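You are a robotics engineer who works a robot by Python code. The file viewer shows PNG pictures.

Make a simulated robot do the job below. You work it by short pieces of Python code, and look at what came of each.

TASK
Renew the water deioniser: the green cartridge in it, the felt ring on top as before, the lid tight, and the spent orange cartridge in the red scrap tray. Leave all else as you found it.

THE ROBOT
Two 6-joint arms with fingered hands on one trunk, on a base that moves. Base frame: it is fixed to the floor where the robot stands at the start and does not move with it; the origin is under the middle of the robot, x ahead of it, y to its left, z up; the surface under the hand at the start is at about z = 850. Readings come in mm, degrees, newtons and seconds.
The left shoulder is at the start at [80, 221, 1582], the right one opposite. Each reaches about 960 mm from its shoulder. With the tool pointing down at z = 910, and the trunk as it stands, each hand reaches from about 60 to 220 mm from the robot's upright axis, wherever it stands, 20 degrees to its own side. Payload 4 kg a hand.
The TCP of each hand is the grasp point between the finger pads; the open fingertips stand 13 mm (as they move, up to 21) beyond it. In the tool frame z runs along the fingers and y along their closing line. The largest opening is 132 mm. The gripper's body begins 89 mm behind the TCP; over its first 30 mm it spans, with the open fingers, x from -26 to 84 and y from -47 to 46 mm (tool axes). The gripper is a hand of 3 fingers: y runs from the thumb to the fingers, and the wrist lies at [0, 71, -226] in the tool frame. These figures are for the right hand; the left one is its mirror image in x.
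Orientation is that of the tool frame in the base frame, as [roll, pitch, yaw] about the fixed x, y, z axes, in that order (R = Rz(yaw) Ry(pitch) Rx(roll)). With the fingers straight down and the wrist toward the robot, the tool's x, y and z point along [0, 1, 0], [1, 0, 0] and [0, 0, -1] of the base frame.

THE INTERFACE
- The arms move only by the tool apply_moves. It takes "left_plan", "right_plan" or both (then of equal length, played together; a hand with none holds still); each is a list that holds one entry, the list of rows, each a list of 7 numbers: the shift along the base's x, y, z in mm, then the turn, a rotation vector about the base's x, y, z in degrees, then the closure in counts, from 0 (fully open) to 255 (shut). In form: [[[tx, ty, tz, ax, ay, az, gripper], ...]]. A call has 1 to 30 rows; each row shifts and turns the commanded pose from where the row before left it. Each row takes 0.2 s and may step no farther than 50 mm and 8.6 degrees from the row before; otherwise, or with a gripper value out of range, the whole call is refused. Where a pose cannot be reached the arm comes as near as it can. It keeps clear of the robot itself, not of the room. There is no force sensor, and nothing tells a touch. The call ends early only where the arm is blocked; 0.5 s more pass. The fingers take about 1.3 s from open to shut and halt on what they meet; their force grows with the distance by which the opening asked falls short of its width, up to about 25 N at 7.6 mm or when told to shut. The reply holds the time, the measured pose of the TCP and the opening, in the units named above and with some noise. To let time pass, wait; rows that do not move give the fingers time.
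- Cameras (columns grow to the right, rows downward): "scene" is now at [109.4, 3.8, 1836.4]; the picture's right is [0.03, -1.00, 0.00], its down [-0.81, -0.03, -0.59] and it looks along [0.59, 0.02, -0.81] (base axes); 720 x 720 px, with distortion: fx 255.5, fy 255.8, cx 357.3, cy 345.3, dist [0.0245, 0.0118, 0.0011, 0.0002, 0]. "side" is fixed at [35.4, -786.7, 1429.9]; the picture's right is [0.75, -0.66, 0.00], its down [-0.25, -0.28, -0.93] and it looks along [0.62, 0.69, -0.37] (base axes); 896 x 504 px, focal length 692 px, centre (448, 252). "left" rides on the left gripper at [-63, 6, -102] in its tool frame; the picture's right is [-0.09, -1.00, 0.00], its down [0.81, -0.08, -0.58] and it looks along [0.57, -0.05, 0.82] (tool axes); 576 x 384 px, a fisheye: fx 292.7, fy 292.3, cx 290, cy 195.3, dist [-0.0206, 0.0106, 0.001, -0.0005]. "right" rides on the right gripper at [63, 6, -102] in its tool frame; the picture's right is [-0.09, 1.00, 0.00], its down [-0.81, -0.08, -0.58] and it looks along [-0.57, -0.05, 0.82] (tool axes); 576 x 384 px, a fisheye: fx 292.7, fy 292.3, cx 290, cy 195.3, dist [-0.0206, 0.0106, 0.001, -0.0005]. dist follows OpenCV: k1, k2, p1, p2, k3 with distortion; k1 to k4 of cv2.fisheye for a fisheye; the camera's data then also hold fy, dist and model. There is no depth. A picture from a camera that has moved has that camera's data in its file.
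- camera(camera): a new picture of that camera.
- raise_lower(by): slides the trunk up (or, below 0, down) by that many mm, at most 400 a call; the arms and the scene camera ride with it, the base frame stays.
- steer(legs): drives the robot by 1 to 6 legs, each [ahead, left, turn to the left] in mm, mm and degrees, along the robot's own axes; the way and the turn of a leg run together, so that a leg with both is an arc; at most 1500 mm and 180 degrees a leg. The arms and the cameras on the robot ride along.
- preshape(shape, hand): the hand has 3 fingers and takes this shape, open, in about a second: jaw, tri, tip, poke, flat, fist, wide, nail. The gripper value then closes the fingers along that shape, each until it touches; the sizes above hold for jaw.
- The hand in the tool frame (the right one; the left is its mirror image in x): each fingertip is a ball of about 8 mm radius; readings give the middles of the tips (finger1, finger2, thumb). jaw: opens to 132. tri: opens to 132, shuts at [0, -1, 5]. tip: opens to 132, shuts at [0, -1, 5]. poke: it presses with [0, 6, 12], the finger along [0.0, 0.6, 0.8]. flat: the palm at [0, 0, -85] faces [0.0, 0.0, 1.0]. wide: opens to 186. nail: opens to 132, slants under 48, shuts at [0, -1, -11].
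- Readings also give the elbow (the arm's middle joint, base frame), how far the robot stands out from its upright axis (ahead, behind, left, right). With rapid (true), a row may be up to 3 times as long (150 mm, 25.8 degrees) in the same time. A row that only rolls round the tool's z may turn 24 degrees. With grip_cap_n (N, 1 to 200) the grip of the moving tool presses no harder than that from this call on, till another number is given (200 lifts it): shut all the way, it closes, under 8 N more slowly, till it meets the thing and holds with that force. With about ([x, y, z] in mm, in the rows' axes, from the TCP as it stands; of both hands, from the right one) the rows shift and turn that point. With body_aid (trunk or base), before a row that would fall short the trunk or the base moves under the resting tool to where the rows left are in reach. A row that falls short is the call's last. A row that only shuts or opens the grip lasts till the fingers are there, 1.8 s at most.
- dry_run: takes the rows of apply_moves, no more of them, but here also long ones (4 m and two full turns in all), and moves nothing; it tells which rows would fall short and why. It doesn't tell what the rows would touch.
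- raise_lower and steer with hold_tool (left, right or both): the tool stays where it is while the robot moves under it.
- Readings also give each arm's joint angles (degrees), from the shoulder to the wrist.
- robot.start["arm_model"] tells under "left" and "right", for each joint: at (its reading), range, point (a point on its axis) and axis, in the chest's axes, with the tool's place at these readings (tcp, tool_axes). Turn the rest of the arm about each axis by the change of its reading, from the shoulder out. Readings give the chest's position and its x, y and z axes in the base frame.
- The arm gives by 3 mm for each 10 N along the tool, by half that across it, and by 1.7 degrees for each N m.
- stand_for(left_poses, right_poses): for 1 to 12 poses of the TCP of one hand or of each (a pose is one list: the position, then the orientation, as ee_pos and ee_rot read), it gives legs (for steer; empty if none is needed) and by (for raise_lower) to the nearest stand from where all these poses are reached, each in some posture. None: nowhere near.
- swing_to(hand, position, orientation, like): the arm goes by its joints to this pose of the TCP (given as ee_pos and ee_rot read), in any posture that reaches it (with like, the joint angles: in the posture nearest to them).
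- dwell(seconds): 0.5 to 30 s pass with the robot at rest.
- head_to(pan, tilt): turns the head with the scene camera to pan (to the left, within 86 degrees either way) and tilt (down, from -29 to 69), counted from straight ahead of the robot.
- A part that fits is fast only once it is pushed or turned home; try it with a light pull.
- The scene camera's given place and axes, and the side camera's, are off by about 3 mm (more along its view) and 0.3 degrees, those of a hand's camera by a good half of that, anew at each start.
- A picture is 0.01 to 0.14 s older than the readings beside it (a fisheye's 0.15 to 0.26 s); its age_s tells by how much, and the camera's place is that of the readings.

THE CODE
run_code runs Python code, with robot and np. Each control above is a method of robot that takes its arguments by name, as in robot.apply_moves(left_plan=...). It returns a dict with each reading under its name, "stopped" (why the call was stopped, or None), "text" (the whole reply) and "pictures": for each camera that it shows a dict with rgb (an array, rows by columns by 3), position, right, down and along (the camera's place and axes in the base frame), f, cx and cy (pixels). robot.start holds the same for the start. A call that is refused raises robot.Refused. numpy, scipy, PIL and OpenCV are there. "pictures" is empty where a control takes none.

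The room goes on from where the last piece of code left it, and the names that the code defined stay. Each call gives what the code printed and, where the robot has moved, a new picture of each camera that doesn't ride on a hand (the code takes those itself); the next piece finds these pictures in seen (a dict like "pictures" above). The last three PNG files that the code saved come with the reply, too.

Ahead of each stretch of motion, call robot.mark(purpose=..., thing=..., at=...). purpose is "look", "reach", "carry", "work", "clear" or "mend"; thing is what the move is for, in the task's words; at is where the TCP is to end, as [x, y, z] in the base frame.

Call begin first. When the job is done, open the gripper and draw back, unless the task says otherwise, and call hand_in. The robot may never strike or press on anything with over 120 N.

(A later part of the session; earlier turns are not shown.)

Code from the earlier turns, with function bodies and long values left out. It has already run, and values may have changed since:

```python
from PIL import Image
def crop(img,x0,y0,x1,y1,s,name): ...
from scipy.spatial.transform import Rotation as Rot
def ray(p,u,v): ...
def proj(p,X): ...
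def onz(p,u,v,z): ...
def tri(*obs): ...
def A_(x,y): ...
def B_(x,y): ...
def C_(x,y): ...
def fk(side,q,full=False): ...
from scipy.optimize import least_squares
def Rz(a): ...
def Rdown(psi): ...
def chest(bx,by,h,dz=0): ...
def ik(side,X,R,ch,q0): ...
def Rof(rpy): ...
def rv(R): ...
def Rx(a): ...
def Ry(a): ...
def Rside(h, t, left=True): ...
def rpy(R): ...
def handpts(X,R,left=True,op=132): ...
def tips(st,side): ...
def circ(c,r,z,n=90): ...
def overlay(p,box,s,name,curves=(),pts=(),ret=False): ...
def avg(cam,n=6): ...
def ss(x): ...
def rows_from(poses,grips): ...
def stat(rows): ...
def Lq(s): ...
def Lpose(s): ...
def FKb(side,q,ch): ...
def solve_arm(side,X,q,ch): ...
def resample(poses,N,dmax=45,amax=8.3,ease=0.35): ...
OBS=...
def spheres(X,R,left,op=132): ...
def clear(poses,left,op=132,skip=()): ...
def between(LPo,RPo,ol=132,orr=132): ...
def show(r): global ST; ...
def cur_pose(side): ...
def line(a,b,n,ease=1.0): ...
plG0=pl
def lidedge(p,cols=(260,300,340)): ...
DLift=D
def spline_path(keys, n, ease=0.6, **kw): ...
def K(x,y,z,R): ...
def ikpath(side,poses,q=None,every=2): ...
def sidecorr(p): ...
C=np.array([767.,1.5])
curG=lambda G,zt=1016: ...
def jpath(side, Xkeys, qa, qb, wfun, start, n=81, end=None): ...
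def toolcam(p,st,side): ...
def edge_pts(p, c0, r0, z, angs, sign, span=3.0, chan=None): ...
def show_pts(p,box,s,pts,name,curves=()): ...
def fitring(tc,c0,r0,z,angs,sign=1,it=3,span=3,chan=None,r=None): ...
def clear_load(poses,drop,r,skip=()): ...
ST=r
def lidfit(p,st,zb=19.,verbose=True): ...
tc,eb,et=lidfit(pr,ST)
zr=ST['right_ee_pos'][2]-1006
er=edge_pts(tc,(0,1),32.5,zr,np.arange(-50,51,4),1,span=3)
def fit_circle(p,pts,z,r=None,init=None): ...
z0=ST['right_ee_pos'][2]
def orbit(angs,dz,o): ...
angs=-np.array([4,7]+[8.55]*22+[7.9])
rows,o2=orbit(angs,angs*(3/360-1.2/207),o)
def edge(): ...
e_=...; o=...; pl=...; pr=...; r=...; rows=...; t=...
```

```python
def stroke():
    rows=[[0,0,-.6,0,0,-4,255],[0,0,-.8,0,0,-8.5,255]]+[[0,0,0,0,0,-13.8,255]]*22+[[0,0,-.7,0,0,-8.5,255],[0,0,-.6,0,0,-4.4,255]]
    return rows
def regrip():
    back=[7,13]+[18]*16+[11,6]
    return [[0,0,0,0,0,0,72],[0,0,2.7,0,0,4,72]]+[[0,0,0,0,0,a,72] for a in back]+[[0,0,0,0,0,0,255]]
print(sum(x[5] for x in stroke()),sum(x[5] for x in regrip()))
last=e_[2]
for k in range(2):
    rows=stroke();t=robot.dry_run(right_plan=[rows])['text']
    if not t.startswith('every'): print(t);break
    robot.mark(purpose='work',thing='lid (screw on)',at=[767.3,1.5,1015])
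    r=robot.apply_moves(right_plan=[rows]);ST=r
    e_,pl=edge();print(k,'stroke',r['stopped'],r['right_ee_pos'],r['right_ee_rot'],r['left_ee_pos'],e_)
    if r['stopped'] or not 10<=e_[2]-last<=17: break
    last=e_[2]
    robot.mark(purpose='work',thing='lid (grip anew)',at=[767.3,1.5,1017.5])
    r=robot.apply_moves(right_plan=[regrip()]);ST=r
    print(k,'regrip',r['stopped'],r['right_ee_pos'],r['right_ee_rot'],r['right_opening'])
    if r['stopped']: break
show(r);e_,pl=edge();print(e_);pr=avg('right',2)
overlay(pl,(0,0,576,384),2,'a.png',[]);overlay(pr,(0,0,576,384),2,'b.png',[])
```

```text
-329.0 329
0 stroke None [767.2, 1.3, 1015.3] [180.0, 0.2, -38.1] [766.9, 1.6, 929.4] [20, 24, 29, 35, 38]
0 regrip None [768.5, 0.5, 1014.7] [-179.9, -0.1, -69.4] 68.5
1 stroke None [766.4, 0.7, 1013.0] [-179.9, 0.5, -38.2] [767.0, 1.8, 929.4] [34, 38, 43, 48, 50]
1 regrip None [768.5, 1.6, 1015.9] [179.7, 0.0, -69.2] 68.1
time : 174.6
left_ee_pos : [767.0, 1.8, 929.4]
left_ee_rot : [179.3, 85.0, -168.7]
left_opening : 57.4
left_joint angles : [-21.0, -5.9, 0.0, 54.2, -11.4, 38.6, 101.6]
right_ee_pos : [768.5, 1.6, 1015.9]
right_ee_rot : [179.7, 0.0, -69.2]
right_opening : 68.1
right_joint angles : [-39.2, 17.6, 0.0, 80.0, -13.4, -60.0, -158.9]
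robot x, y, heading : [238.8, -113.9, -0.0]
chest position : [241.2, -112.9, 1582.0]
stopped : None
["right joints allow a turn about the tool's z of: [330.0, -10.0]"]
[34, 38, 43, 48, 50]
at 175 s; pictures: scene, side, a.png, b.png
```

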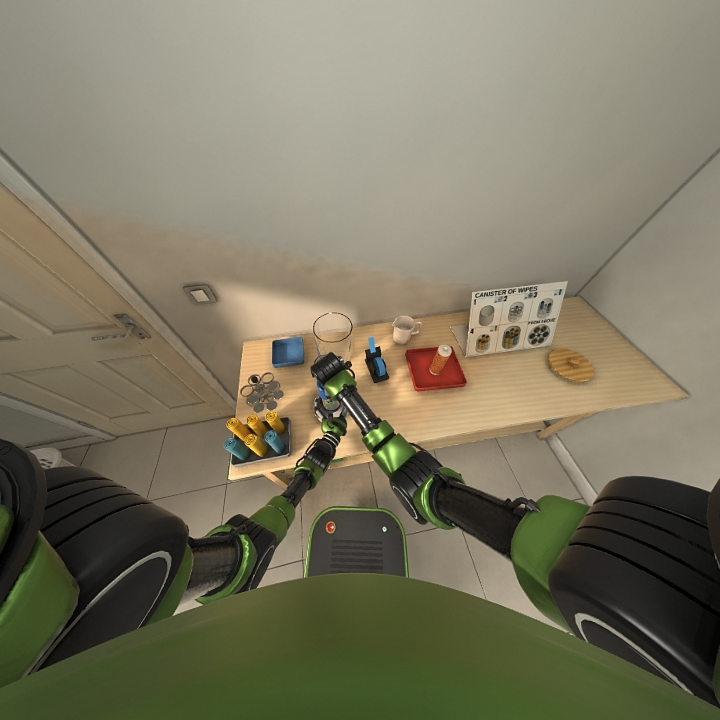

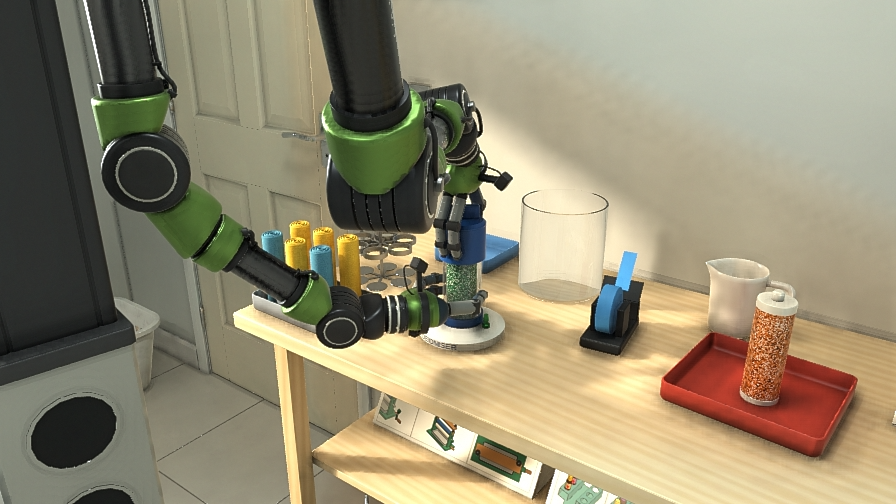

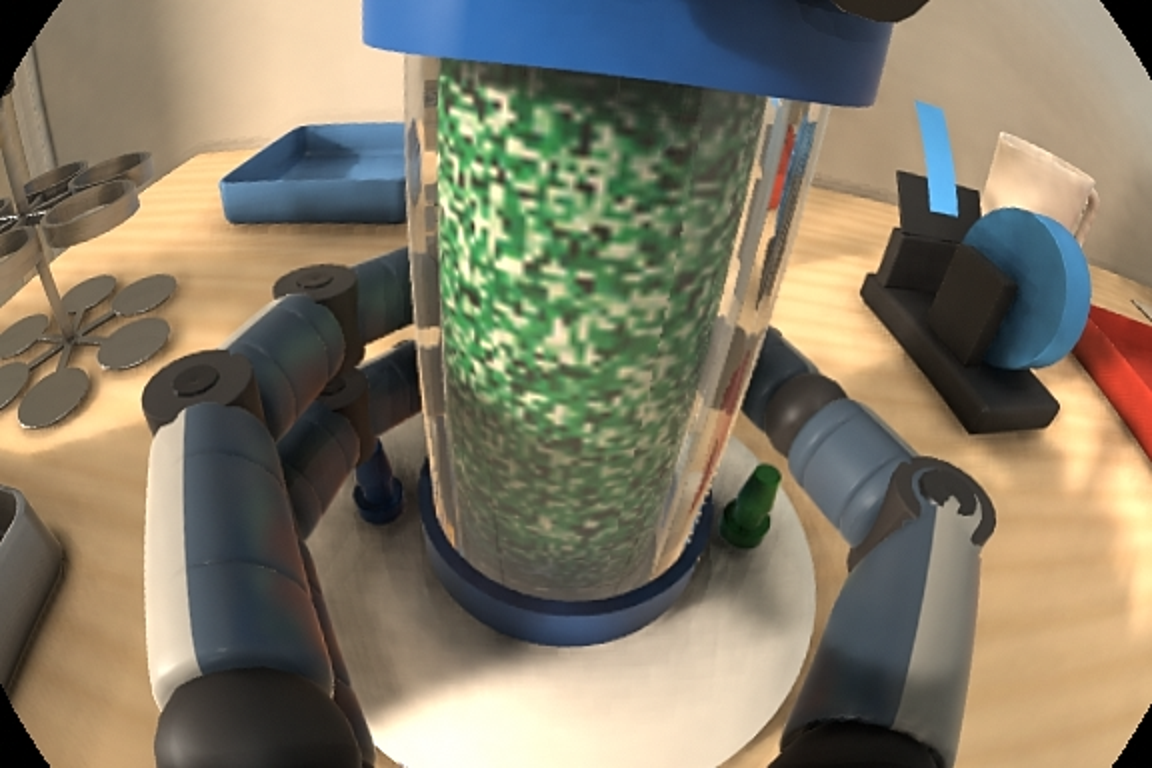

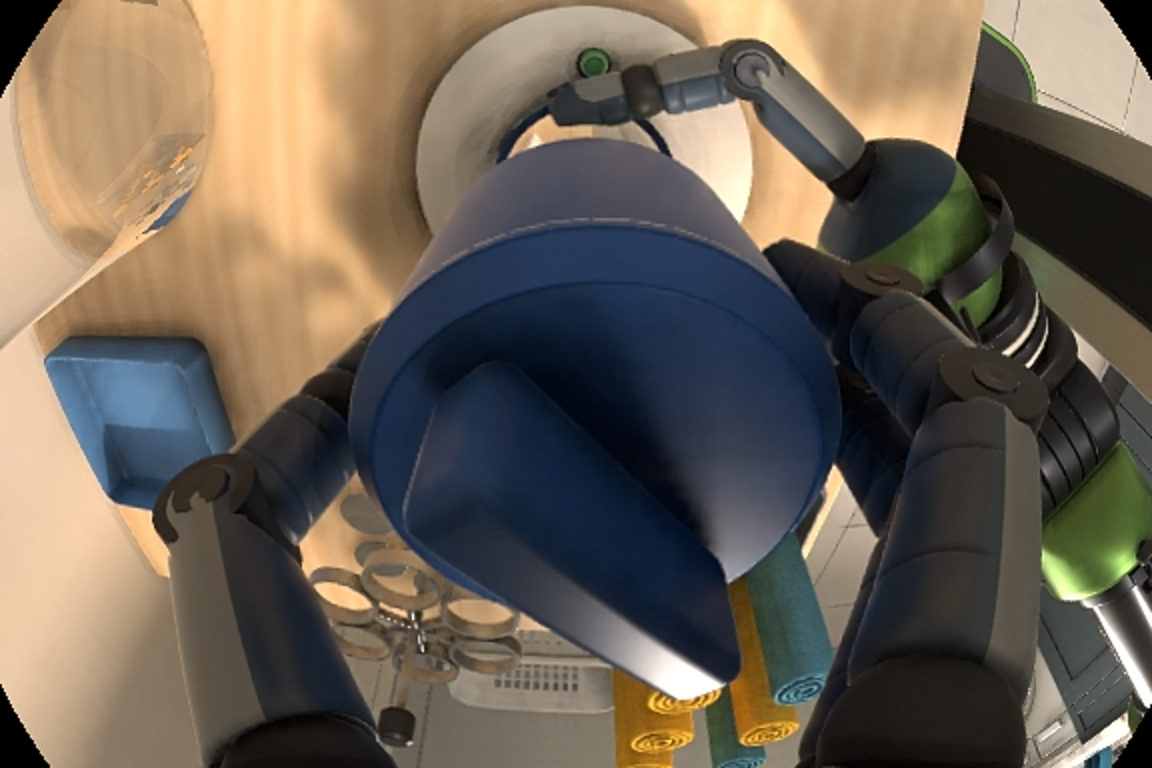

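```python
prT0=pr;plT0=pl;yaw0=ST['right_ee_rot'][2]
def nipple(p):
    im=p['rgb'][220:290,345:410].astype(float);m=(im[...,1]>im[...,0]+25)&(im[...,1]>im[...,2]+25)
    ys,xs=np.nonzero(m);return round(xs.mean()+345,1),round(ys.mean()+220,1)
def state(tag):
    e_,p=edge();q=avg('right',2)
    print(tag,'turned',round((yaw0-ST['right_ee_rot'][2])%360,1),'R',ST['right_ee_pos'],ST['right_ee_rot'][:2],'L',ST['left_ee_pos'],ST['left_ee_rot'],'edge',e_,'nipple',nipple(p),ST['stopped'])
    return p,q
print(nipple(pl),nipple(plG0))
robot.mark(purpose='work',thing='lid (screw tight)',at=[767.3,1.5,1014.5])
rows=[[0,0,-.5,0,0,-4,255],[0,0,-.5,0,0,-8.5,255]]+[[0,0,0,0,0,-12,255]]*14+[[0,0,-.6,0,0,-8.5,255],[0,0,0,0,0,-6,255],[0,0,0,0,0,-5,255]]
print(sum(x[5] for x in rows))
r=robot.apply_moves(right_plan=[rows]);ST=r
pl,pr=state('200')
Image.fromarray(np.hstack([overlay(prT0,(140,40,450,384),2.5,'',[],ret=True),overlay(pr,(140,40,450,384),2.5,'',[],ret=True)])).save('a.png')
```

```text
(np.float64(381.3), np.float64(245.5)) (np.float64(379.2), np.float64(253.2))
-200.0
code57:5: RuntimeWarning: Mean of empty slice.
  ys,xs=np.nonzero(m);return round(xs.mean()+345,1),round(ys.mean()+220,1)
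200 turned 198.3 R [760.9, -14.0, 1021.5] [-178.0, 1.4] L [770.0, 6.8, 930.1] [177.1, 84.9, -171.8] edge [0, 0, 0, 0, 0] nipple (np.float64(nan), np.float64(nan)) None
at 179 s; pictures: scene, side, a.png
```

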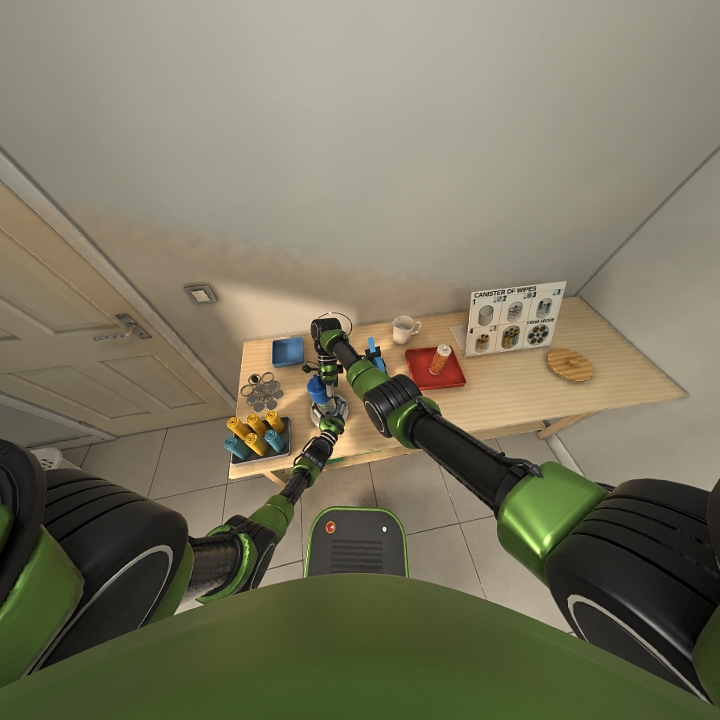

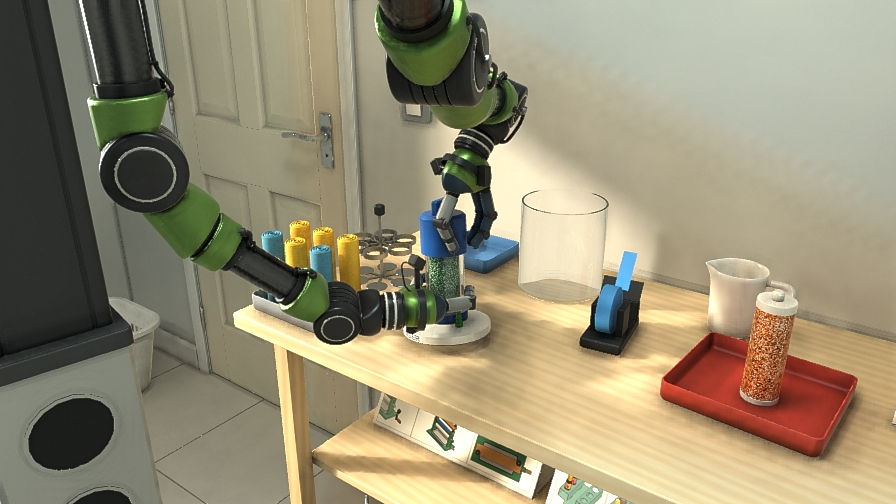

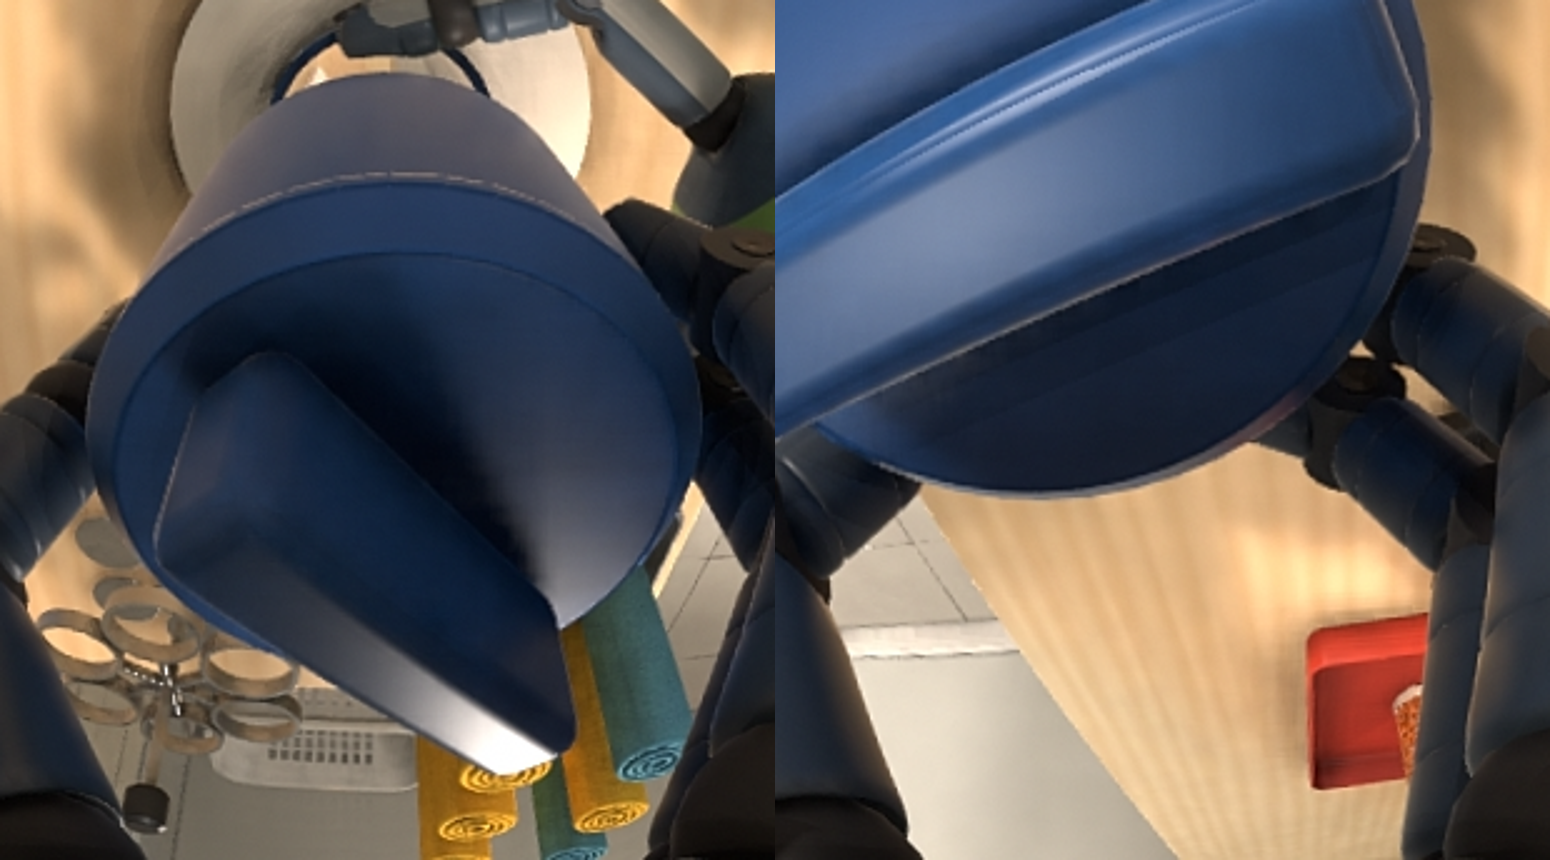

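```python
show(ST);print(ST['left_fingertips'],ST['right_fingertips']);print(ST['text'])
D=avg('side',4);Sx=avg('scene',4);plM=pl;prM=pr;DM=D;STM=ST
overlay(pl,(0,0,576,384),2,'a.png',[circ(C,75,867)],list(tips(ST,'left')))
Image.fromarray(np.hstack([overlay(sidecorr(D),(380,140,520,360),5,'',[circ(C,75,867),circ(C,75,851)],list(tips(ST,'left'))+list(tips(ST,'right')),ret=True),overlay(Sx,(290,340,360,450),10,'',[],ret=True)])).save('b.png')
overlay(pr,(0,0,576,384),2,'c.png',[],list(tips(ST,'right')))
```

```text
time : 179.0
left_ee_pos : [770.0, 6.8, 930.1]
left_ee_rot : [177.1, 84.9, -171.8]
left_opening : 47.7
left_joint angles : [-18.1, -5.9, 0.0, 54.4, -17.5, 38.6, 106.3]
right_ee_pos : [760.9, -14.0, 1021.5]
right_ee_rot : [-178.0, 1.4, 92.5]
right_opening : 38.5
right_joint angles : [-32.4, 44.3, 0.0, 35.6, 20.8, -116.8, 33.6]
robot x, y, heading : [238.8, -113.9, -0.0]
chest position : [234.7, -114.1, 1581.8]
stopped : None
["right joints allow a turn about the tool's z of: [130.0, -210.0]"]
[[-11.9, 39.7, 4.9], [12.6, 37.4, 5.3], [-0.2, -17.0, -0.4]] [[11.4, 21.8, 2.5], [-12.4, 10.5, 0.7], [-0.2, -26.7, 0.7]]
time: 179.0
left_ee_pos: [770.0, 6.8, 930.1]
left_ee_rot: [177.1, 84.9, -171.8]
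left_opening: 47.7
left_shape: jaw
left_fingertips: [[-11.9, 39.7, 4.9], [12.6, 37.4, 5.3], [-0.2, -17.0, -0.4]]
left_joint angles: [-18.1, -5.9, 0.0, 54.4, -17.5, 38.6, 106.3]
left_elbow: [317.9, 108.4, 1205.8]
right_ee_pos: [760.9, -14.0, 1021.5]
right_ee_rot: [-178.0, 1.4, 92.5]
right_opening: 38.5
right_shape: jaw
right_fingertips: [[11.4, 21.8, 2.5], [-12.4, 10.5, 0.7], [-0.2, -26.7, 0.7]]
right_joint angles: [-32.4, 44.3, 0.0, 35.6, 20.8, -116.8, 33.6]
right_elbow: [561.6, -180.8, 1340.1]
right joints allow a turn about the tool's z of: [130.0, -210.0]
trunk travel left (down, up): [-835.0, 5.0]
robot x, y, heading: [238.8, -113.9, -0.0]
stands out: [668.0, 290.0, 310.0, 321.0]
chest position: [234.7, -114.1, 1581.8]
chest axes: [[1.0, -0.0011, 0.0013], [0.0011, 1.0, 0.0007], [-0.0013, -0.0007, 1.0]]
head pan, tilt: [1.8, 53.5]
at 179 s; pictures: a.png, b.png, c.png
```

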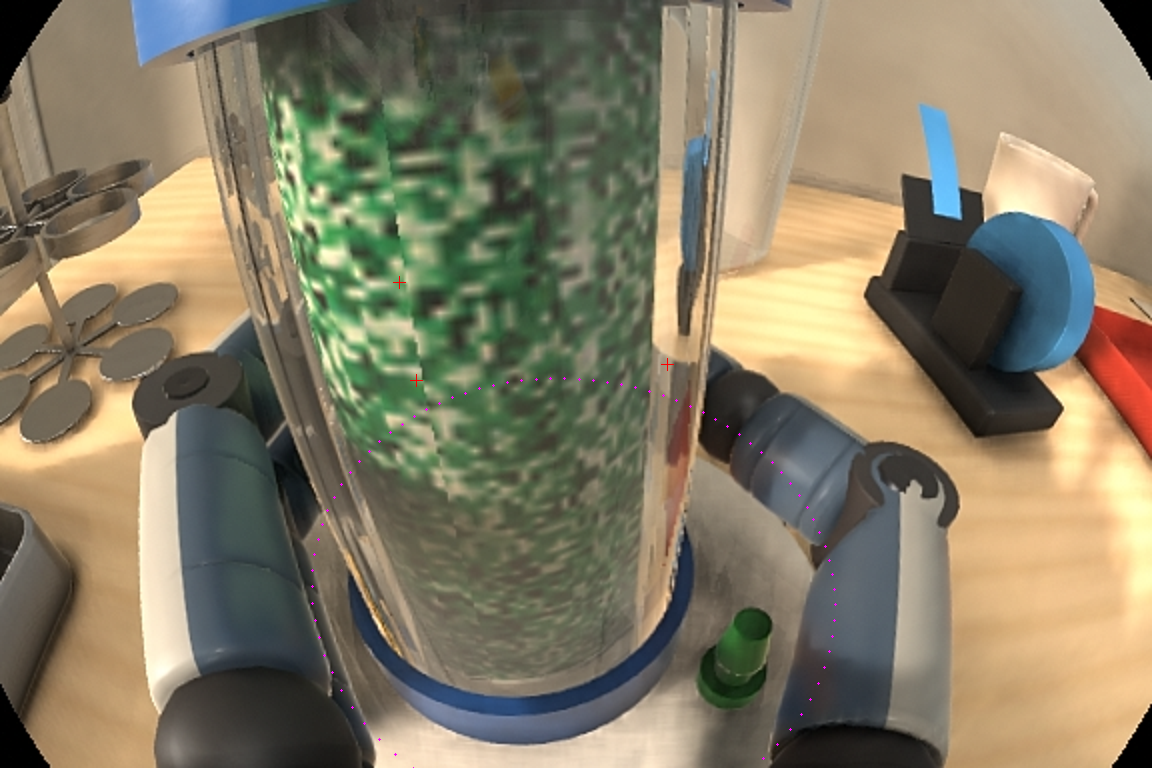

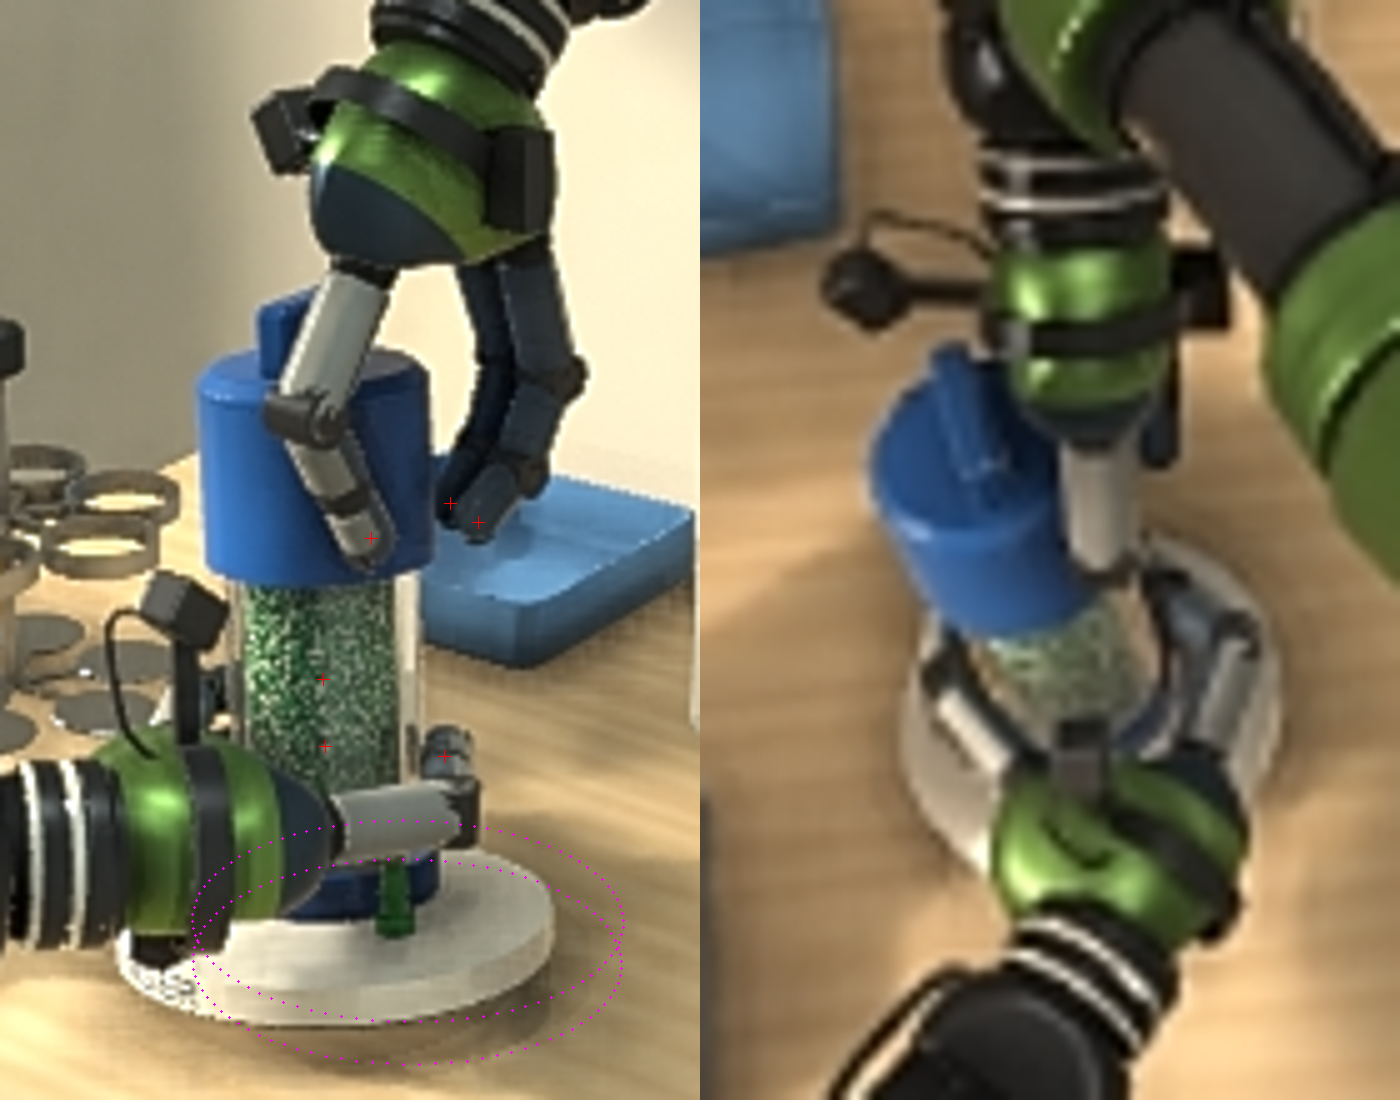

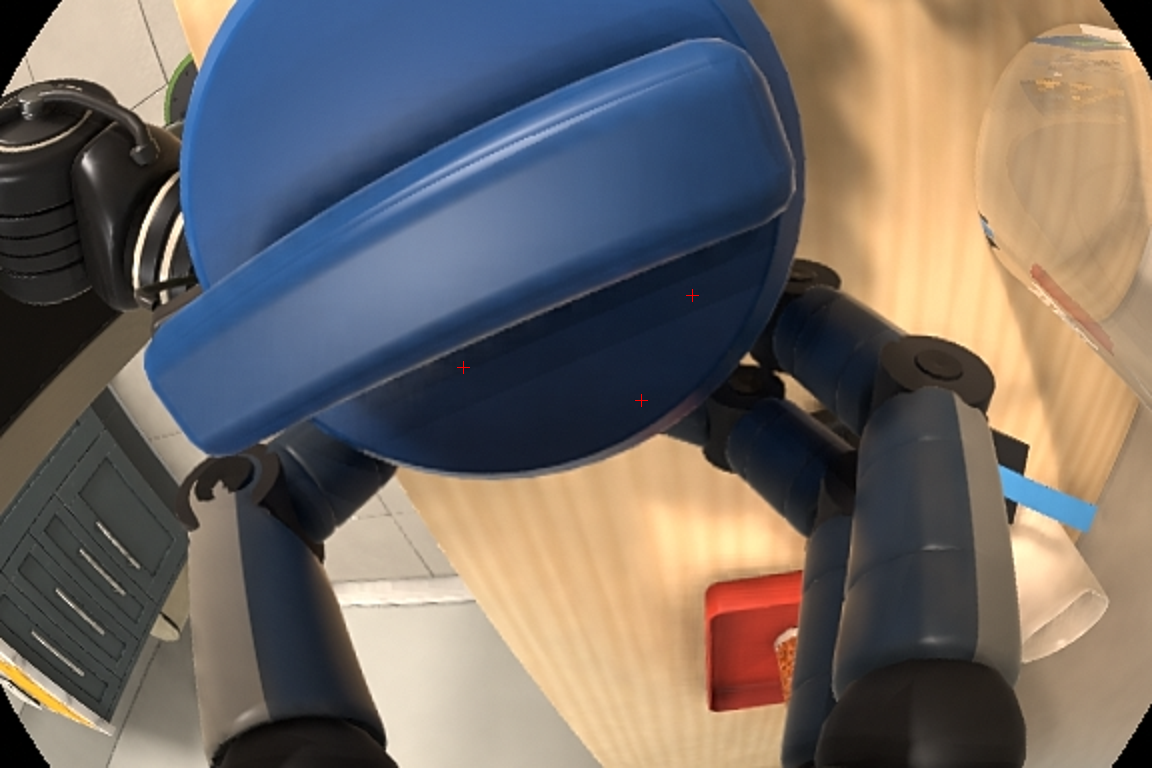

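```python
print(robot.dry_run(right_plan=[[[0,0,0,0,0,0,255]]],left_plan=[[[0,0,0,0,0,0,255]]])['text'])
print(tips(ST,'right'),tips(ST,'left'))
def dmodel(w):
    # w: base centre x,y,z (table-level centre), tilt about x, y (deg), turn
    R=Rot.from_rotvec([w[3],w[4],0],degrees=True).as_matrix()@Rz(w[5]);b=np.array(w[:3])
    f=lambda P:b+np.atleast_2d(P)@R.T
    return f
NG=np.array([50*np.cos(np.radians(-78)),50*np.sin(np.radians(-78))])
def dcurves(w,lidz=140):
    f=dmodel(w);o=(0,0)
    return [f(circ(o,75,16)),f(circ(o,75,1)),f(circ(o,36,38,40)),f(circ(o,38.5,lidz)),f(circ(o,38.5,lidz+60)),f(circ(NG,3,46,10)),f(circ(-NG,3,46,10))]
def dshow(w,D,pl,Sx,name='a.png'):
    cu=dcurves(w)
    a=overlay(sidecorr(D),(390,180,520,360),4.5,'',cu,ret=True)
    b=overlay(pl,(60,0,460,384),810/384,'',cu,ret=True)
    Image.fromarray(np.hstack([a,b[:810]])).save(name)
def Sd(x,y): return (sidecorr(D),380+(x+.5)/5-.5,140+(y+.5)/5-.5)
print('nipple foot',tri(Sd(396,922),(pl,733/2,675/2)))
print('fin ends',tri(Sd(270,310),(pr,175/2,400/2)))
w=[750,22,854,-3.5,0,-38]
dshow(w,D,pl,Sx)
dshow([767,1.5,851,0,0,0],DLift,plG0,Sx,'b.png')
```

```text
every row is in reach
left fingertips at the last pose, as now bent (base frame): [[765.0, 42.0, 941.0], [763.0, 39.0, 917.0], [771.0, -15.0, 929.0]]
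right fingertips at the last pose, as now bent (base frame): [[789.0, 13.0, 1012.0], [777.0, -11.0, 1016.0], [740.0, 0.0, 1015.0]]
[[ 782.09   -1.75 1017.96]
 [ 771.9   -25.95 1020.74]
 [ 734.23  -15.36 1021.74]] [[768.2   46.85 941.7 ]
 [766.88  44.36 917.25]
 [772.9   -9.96 930.26]]
nipple foot (array([725.5, -36.7, 893.4]), [0.9, 0.9])
fin ends (array([ 728.4,   28. , 1089.9]), [0.3, 0.3])
at 179 s; pictures: scene, side, a.png, b.png
```

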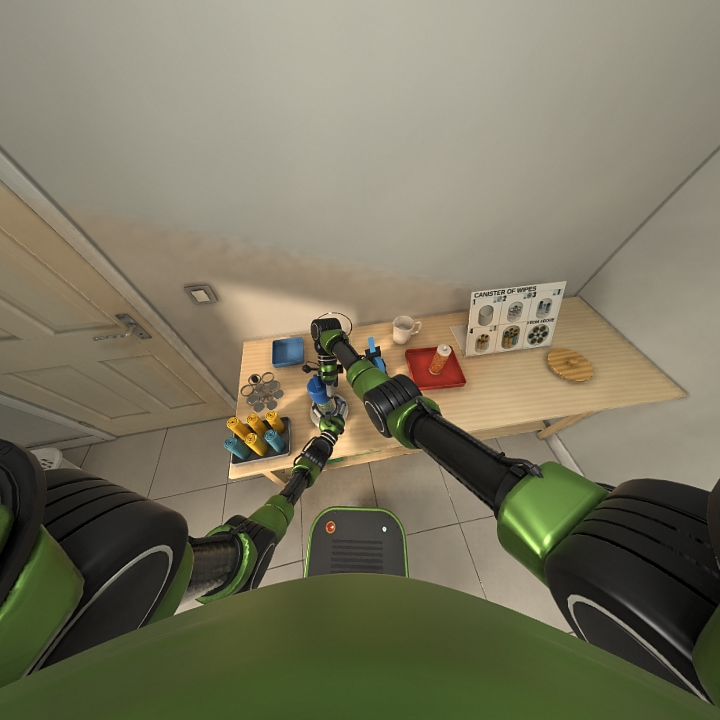

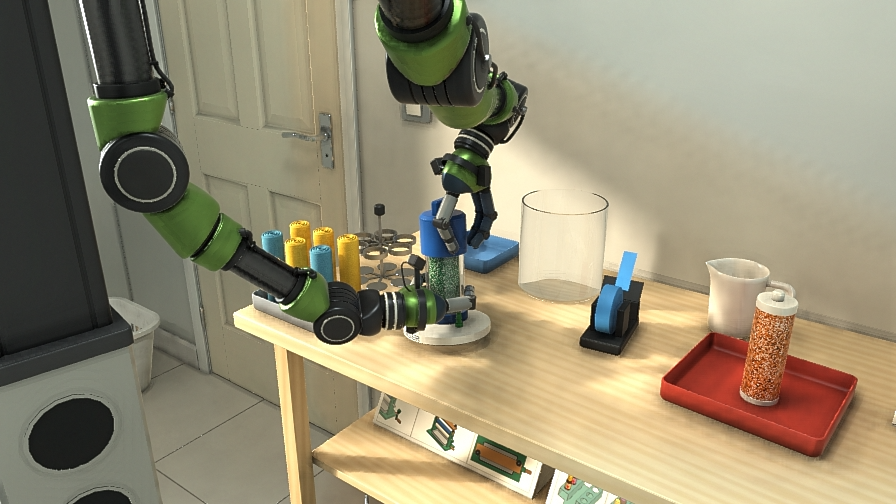

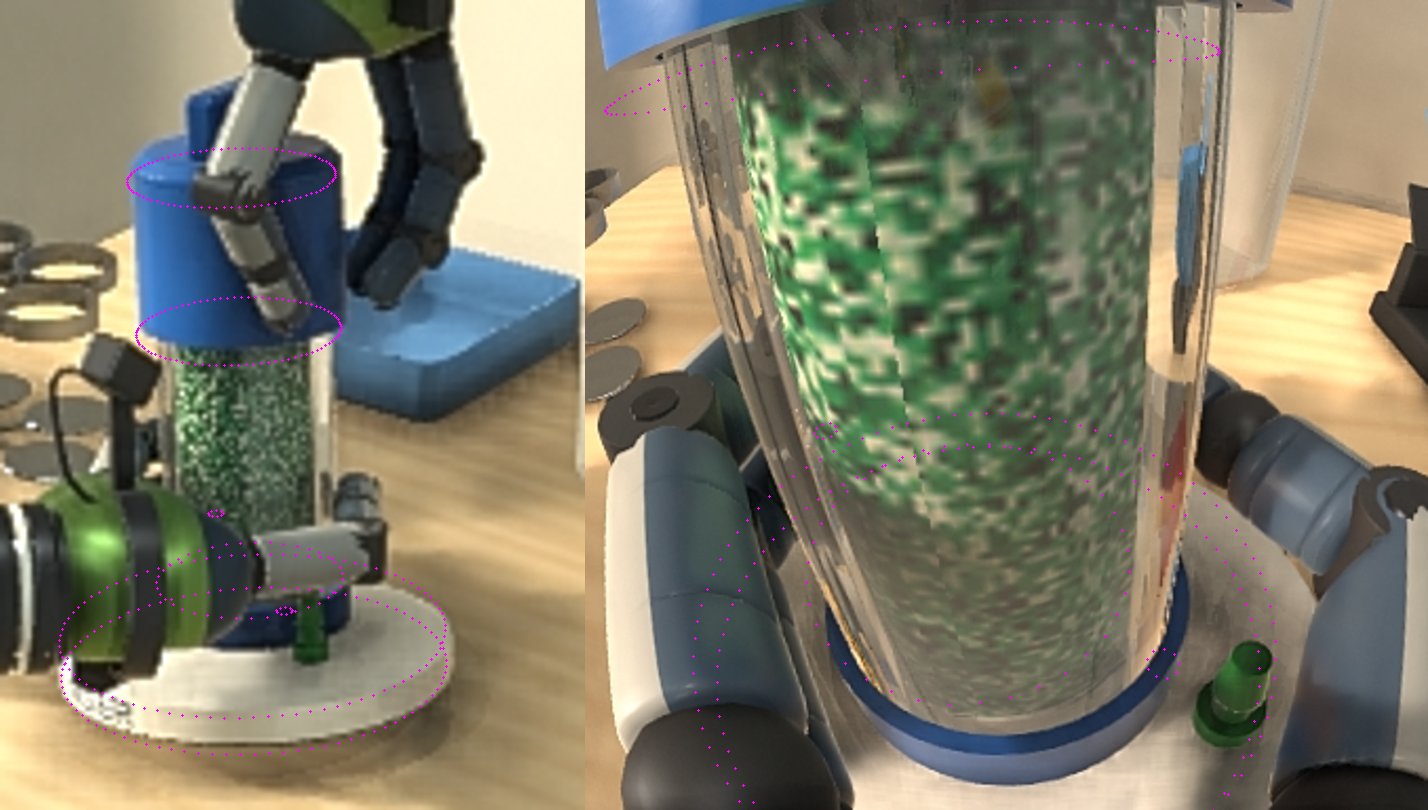

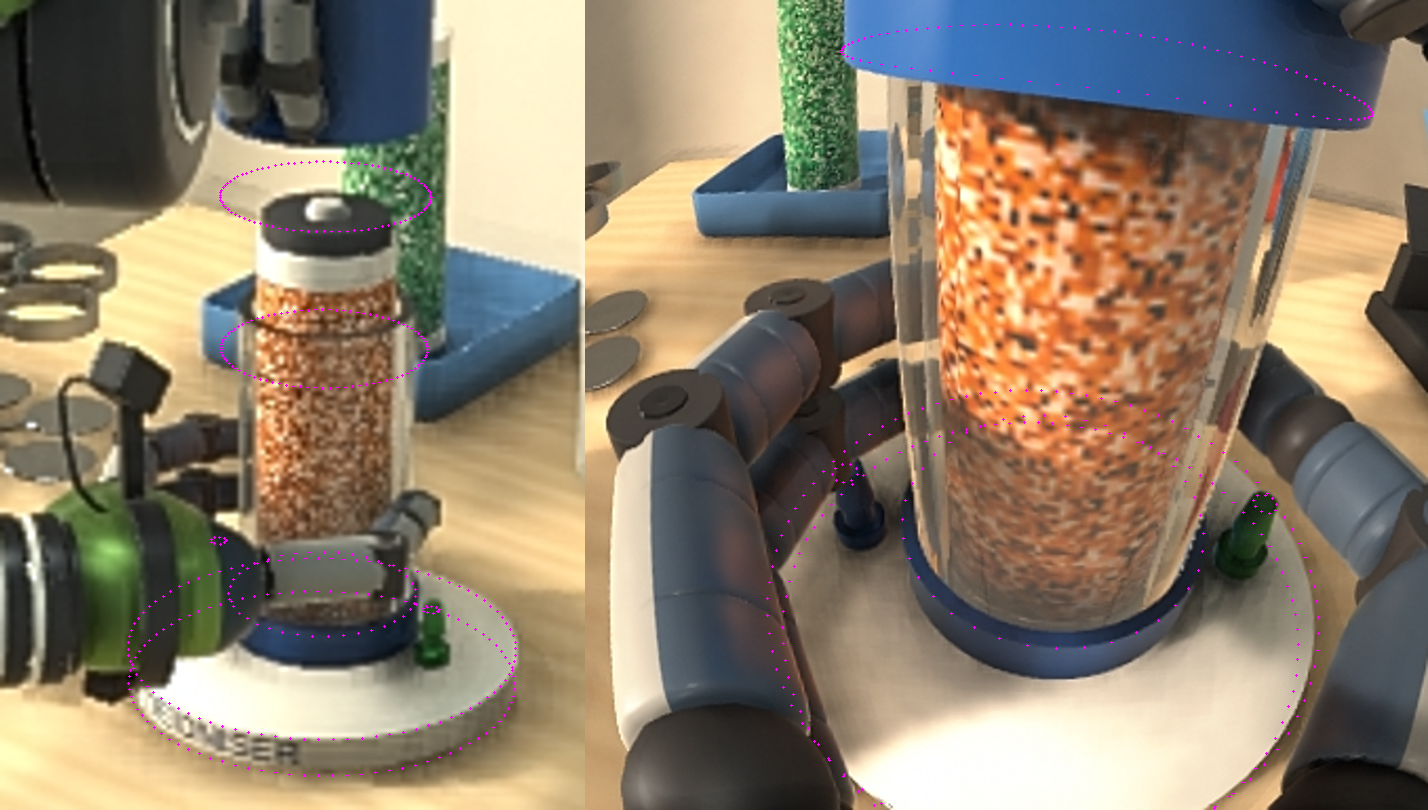

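```python
rows=[[0,-5,1.5,0,0,0,150],[1,-5,1,0,0,0,100],[2,-3,0,0,0,0,50],[0,0,0,0,0,0,20]]
t=robot.dry_run(right_plan=[rows])['text'];print(t)
if t.startswith('every'):
    robot.mark(purpose='mend',thing='lid (let go after the deioniser twisted)',at=[770,-12,1017])
    r=robot.apply_moves(right_plan=[rows]);show(r);print(r['left_fingertips'],r['right_fingertips'])
    D=avg('side',4);pl=avg('left',3);pr=avg('right',3);Sx=avg('scene',4)
    dshow([742,10,860,-7,2,-32],D,pl,Sx);overlay(pr,(0,0,576,384),2,'c.png',dcurves([742,10,860,-7,2,-32]))
```

```text
every row is in reach
right fingertips at the last pose, as now bent (base frame): [[792.0, 0.0, 1015.0], [780.0, -24.0, 1018.0], [743.0, -13.0, 1017.0]]
time : 181.1
left_ee_pos : [763.8, 6.4, 927.6]
left_ee_rot : [176.4, 84.8, -171.9]
left_opening : 42.5
left_joint angles : [-20.0, -6.2, 0.0, 54.2, -13.4, 38.7, 103.0]
right_ee_pos : [766.0, -15.9, 1016.9]
right_ee_rot : [-179.5, -0.1, 92.6]
right_opening : 127.1
right_joint angles : [-31.6, 42.2, 0.0, 39.5, 20.9, -116.9, 32.4]
robot x, y, heading : [238.7, -113.9, -0.0]
chest position : [237.2, -112.1, 1582.6]
stopped : None
["right joints allow a turn about the tool's z of: [140.0, 0.0]"]
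[[-12.1, 31.4, 2.5], [12.4, 32.1, 3.9], [0.8, -17.3, -1.4]] [[12.2, 69.5, 4.8], [-12.2, 68.5, 5.6], [0.1, -80.6, 2.2]]
at 181 s; pictures: scene, side, a.png, c.png
```

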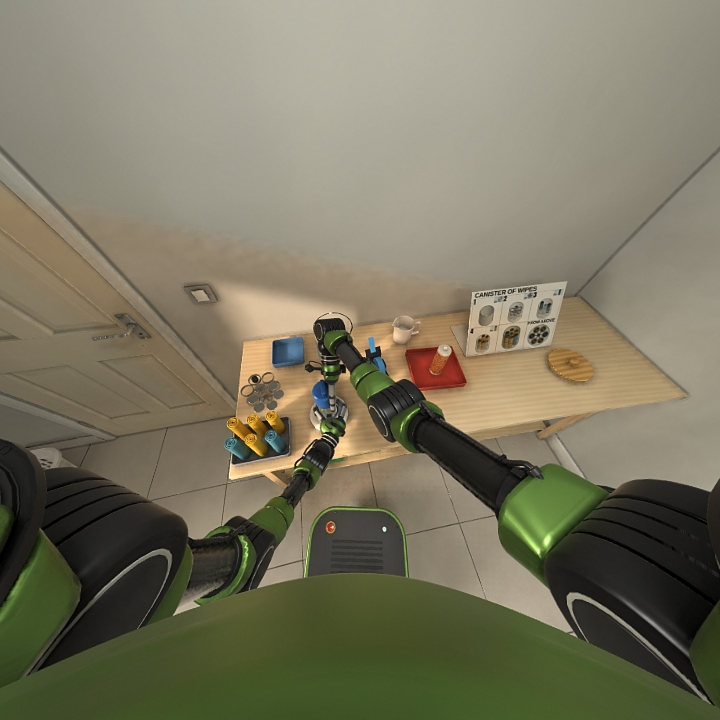

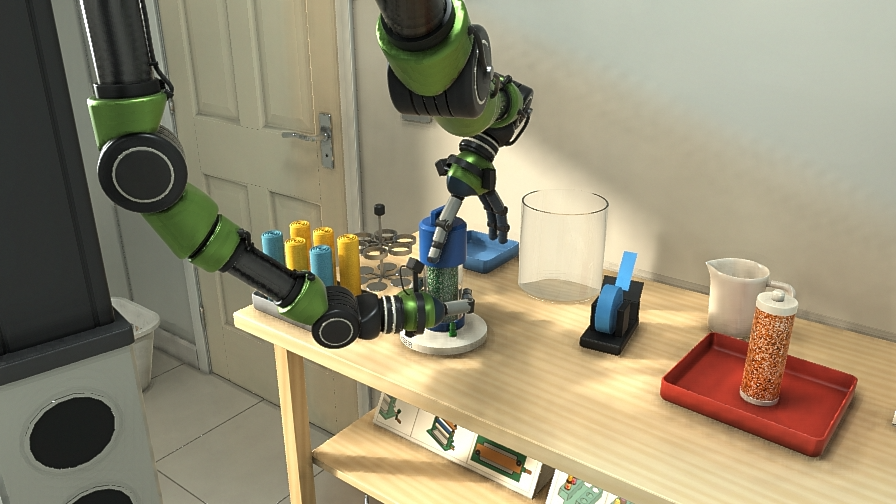

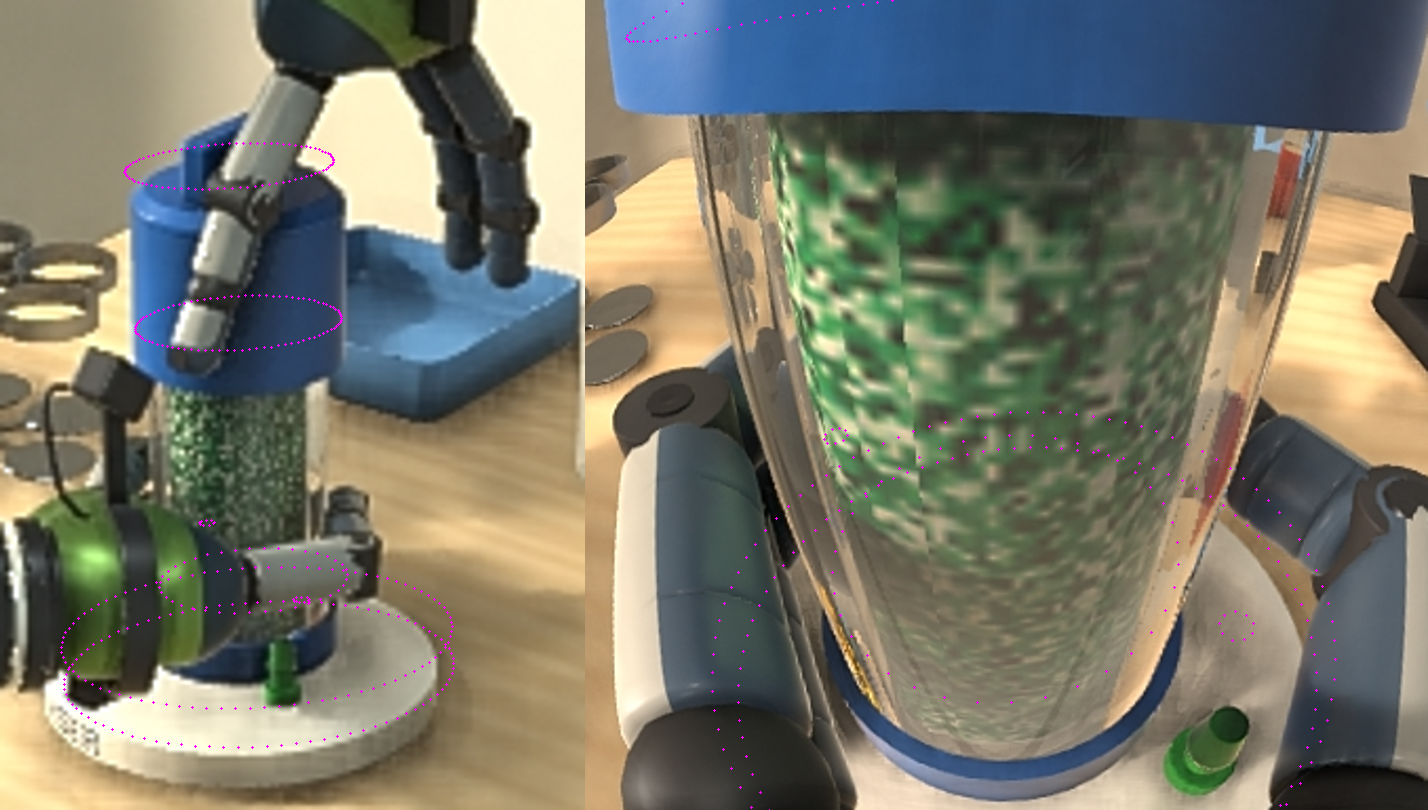

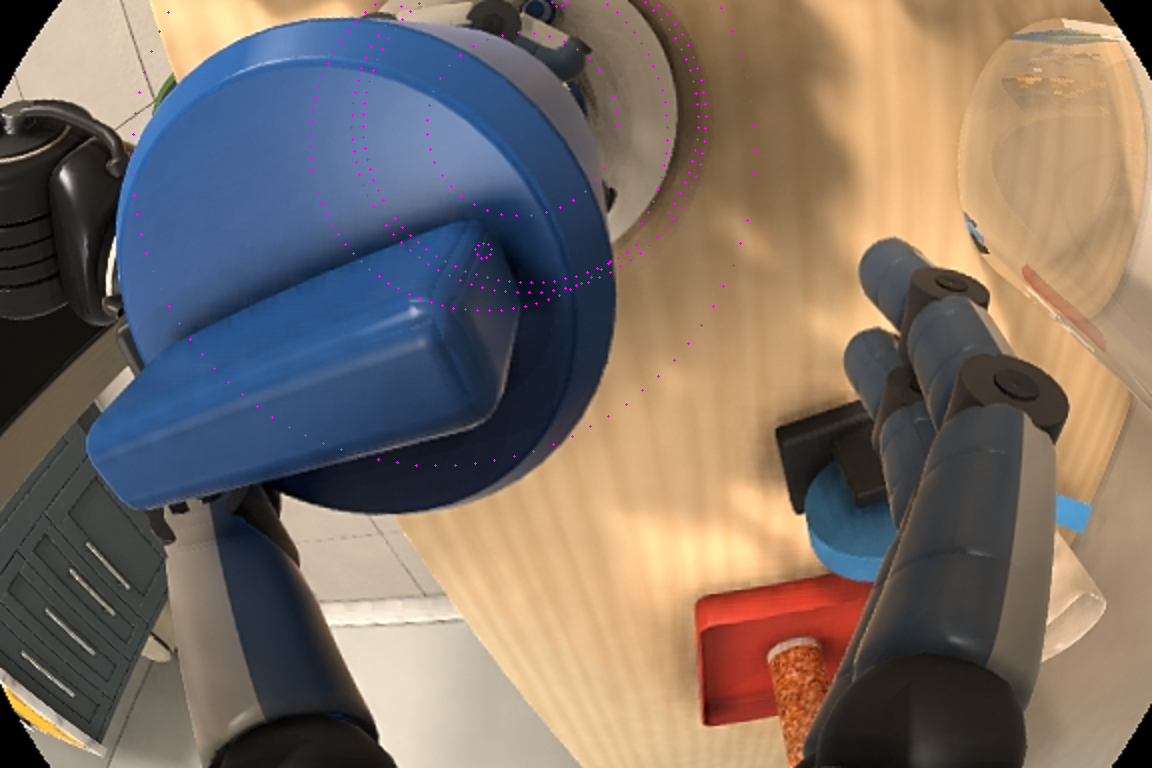

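```python
OBS['deion']=(733,10,39,1055);OBS['cart']=(733,10,30,1078);OBS.pop('nub',None);OBS['dbase']=(733,10,76,898)
Xc=np.array([770,-12,1016.5]);Rc=Rdown(1)
RPo=spline_path([(Xc,Rc),K(768,-45,1017,Rdown(-2)@Rx(-5)),K(770,-110,1030,Rdown(-25)@Rx(-8)),K(780,-190,1060,Rdown(-80)@Rx(-3))],13,round=10)
out,q=ikpath('right',RPo,every=1);print(out)
print([clear([p],False,125)[0] for p in RPo],between([cur_pose('left')]*len(RPo),RPo,50,125))
Rrows=rows_from(RPo,[20]*30);print(stat(Rrows))
t=robot.dry_run(right_plan=[Rrows])['text'];print(t)
```

```text
[(0, [-32, 44, 36, 21, -114, 34], 0.0), (1, [-31, 39, 44, 21, -115, 36], 8.1), (2, [-29, 33, 55, 21, -115, 40], 14.3), (3, [-28, 29, 62, 23, -115, 45], 15.1), (4, [-25, 26, 69, 25, -115, 51], 13.4), (5, [-23, 23, 73, 27, -115, 58], 9.2), (6, [-21, 23, 76, 30, -115, 64], 2.8), (7, [-19, 22, 78, 32, -114, 71], 0.0), (8, [-17, 20, 81, 34, -111, 78], 0.0), (9, [-15, 19, 83, 36, -109, 84], 0.0), (10, [-14, 18, 85, 37, -107, 89], 0.0), (11, [-12, 18, 87, 38, -105, 94], 0.0), (12, [-11, 17, 88, 38, -103, 97], 0.0), (13, [-10, 16, 89, 38, -102, 100], 0.0)]
[('deion', (-14, 0)), ('deion', (-4, 0)), ('deion', (11, 0)), ('deion', (20, 0)), ('deion', (30, 0)), ('deion', (39, 0)), ('deion', (44, 0)), ('deion', (46, 0)), ('deion', (50, 0)), ('deion', (56, 0)), ('deion', (63, 0)), ('deion', (71, 0)), ('deion', (78, 0)), ('deion', (84, 0))] (0, 0)
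(13, np.float64(21.8), np.float64(8.4))
right hand would fall short: row 1, 2, 3, 4, 5 (row 1: joint 5 at its end (1 is at the shoulder); short by 18.0 mm and 3.0 degrees; another posture of the arm reaches the last pose; with body_aid the robot looks for a place from which the rows are in reach)
right fingertips at the last pose, as now bent (base frame): [[804.0, -257.0, 1060.0], [780.0, -260.0, 1059.0], [766.0, -112.0, 1055.0]]
at 181 s; pictures: scene, side
```

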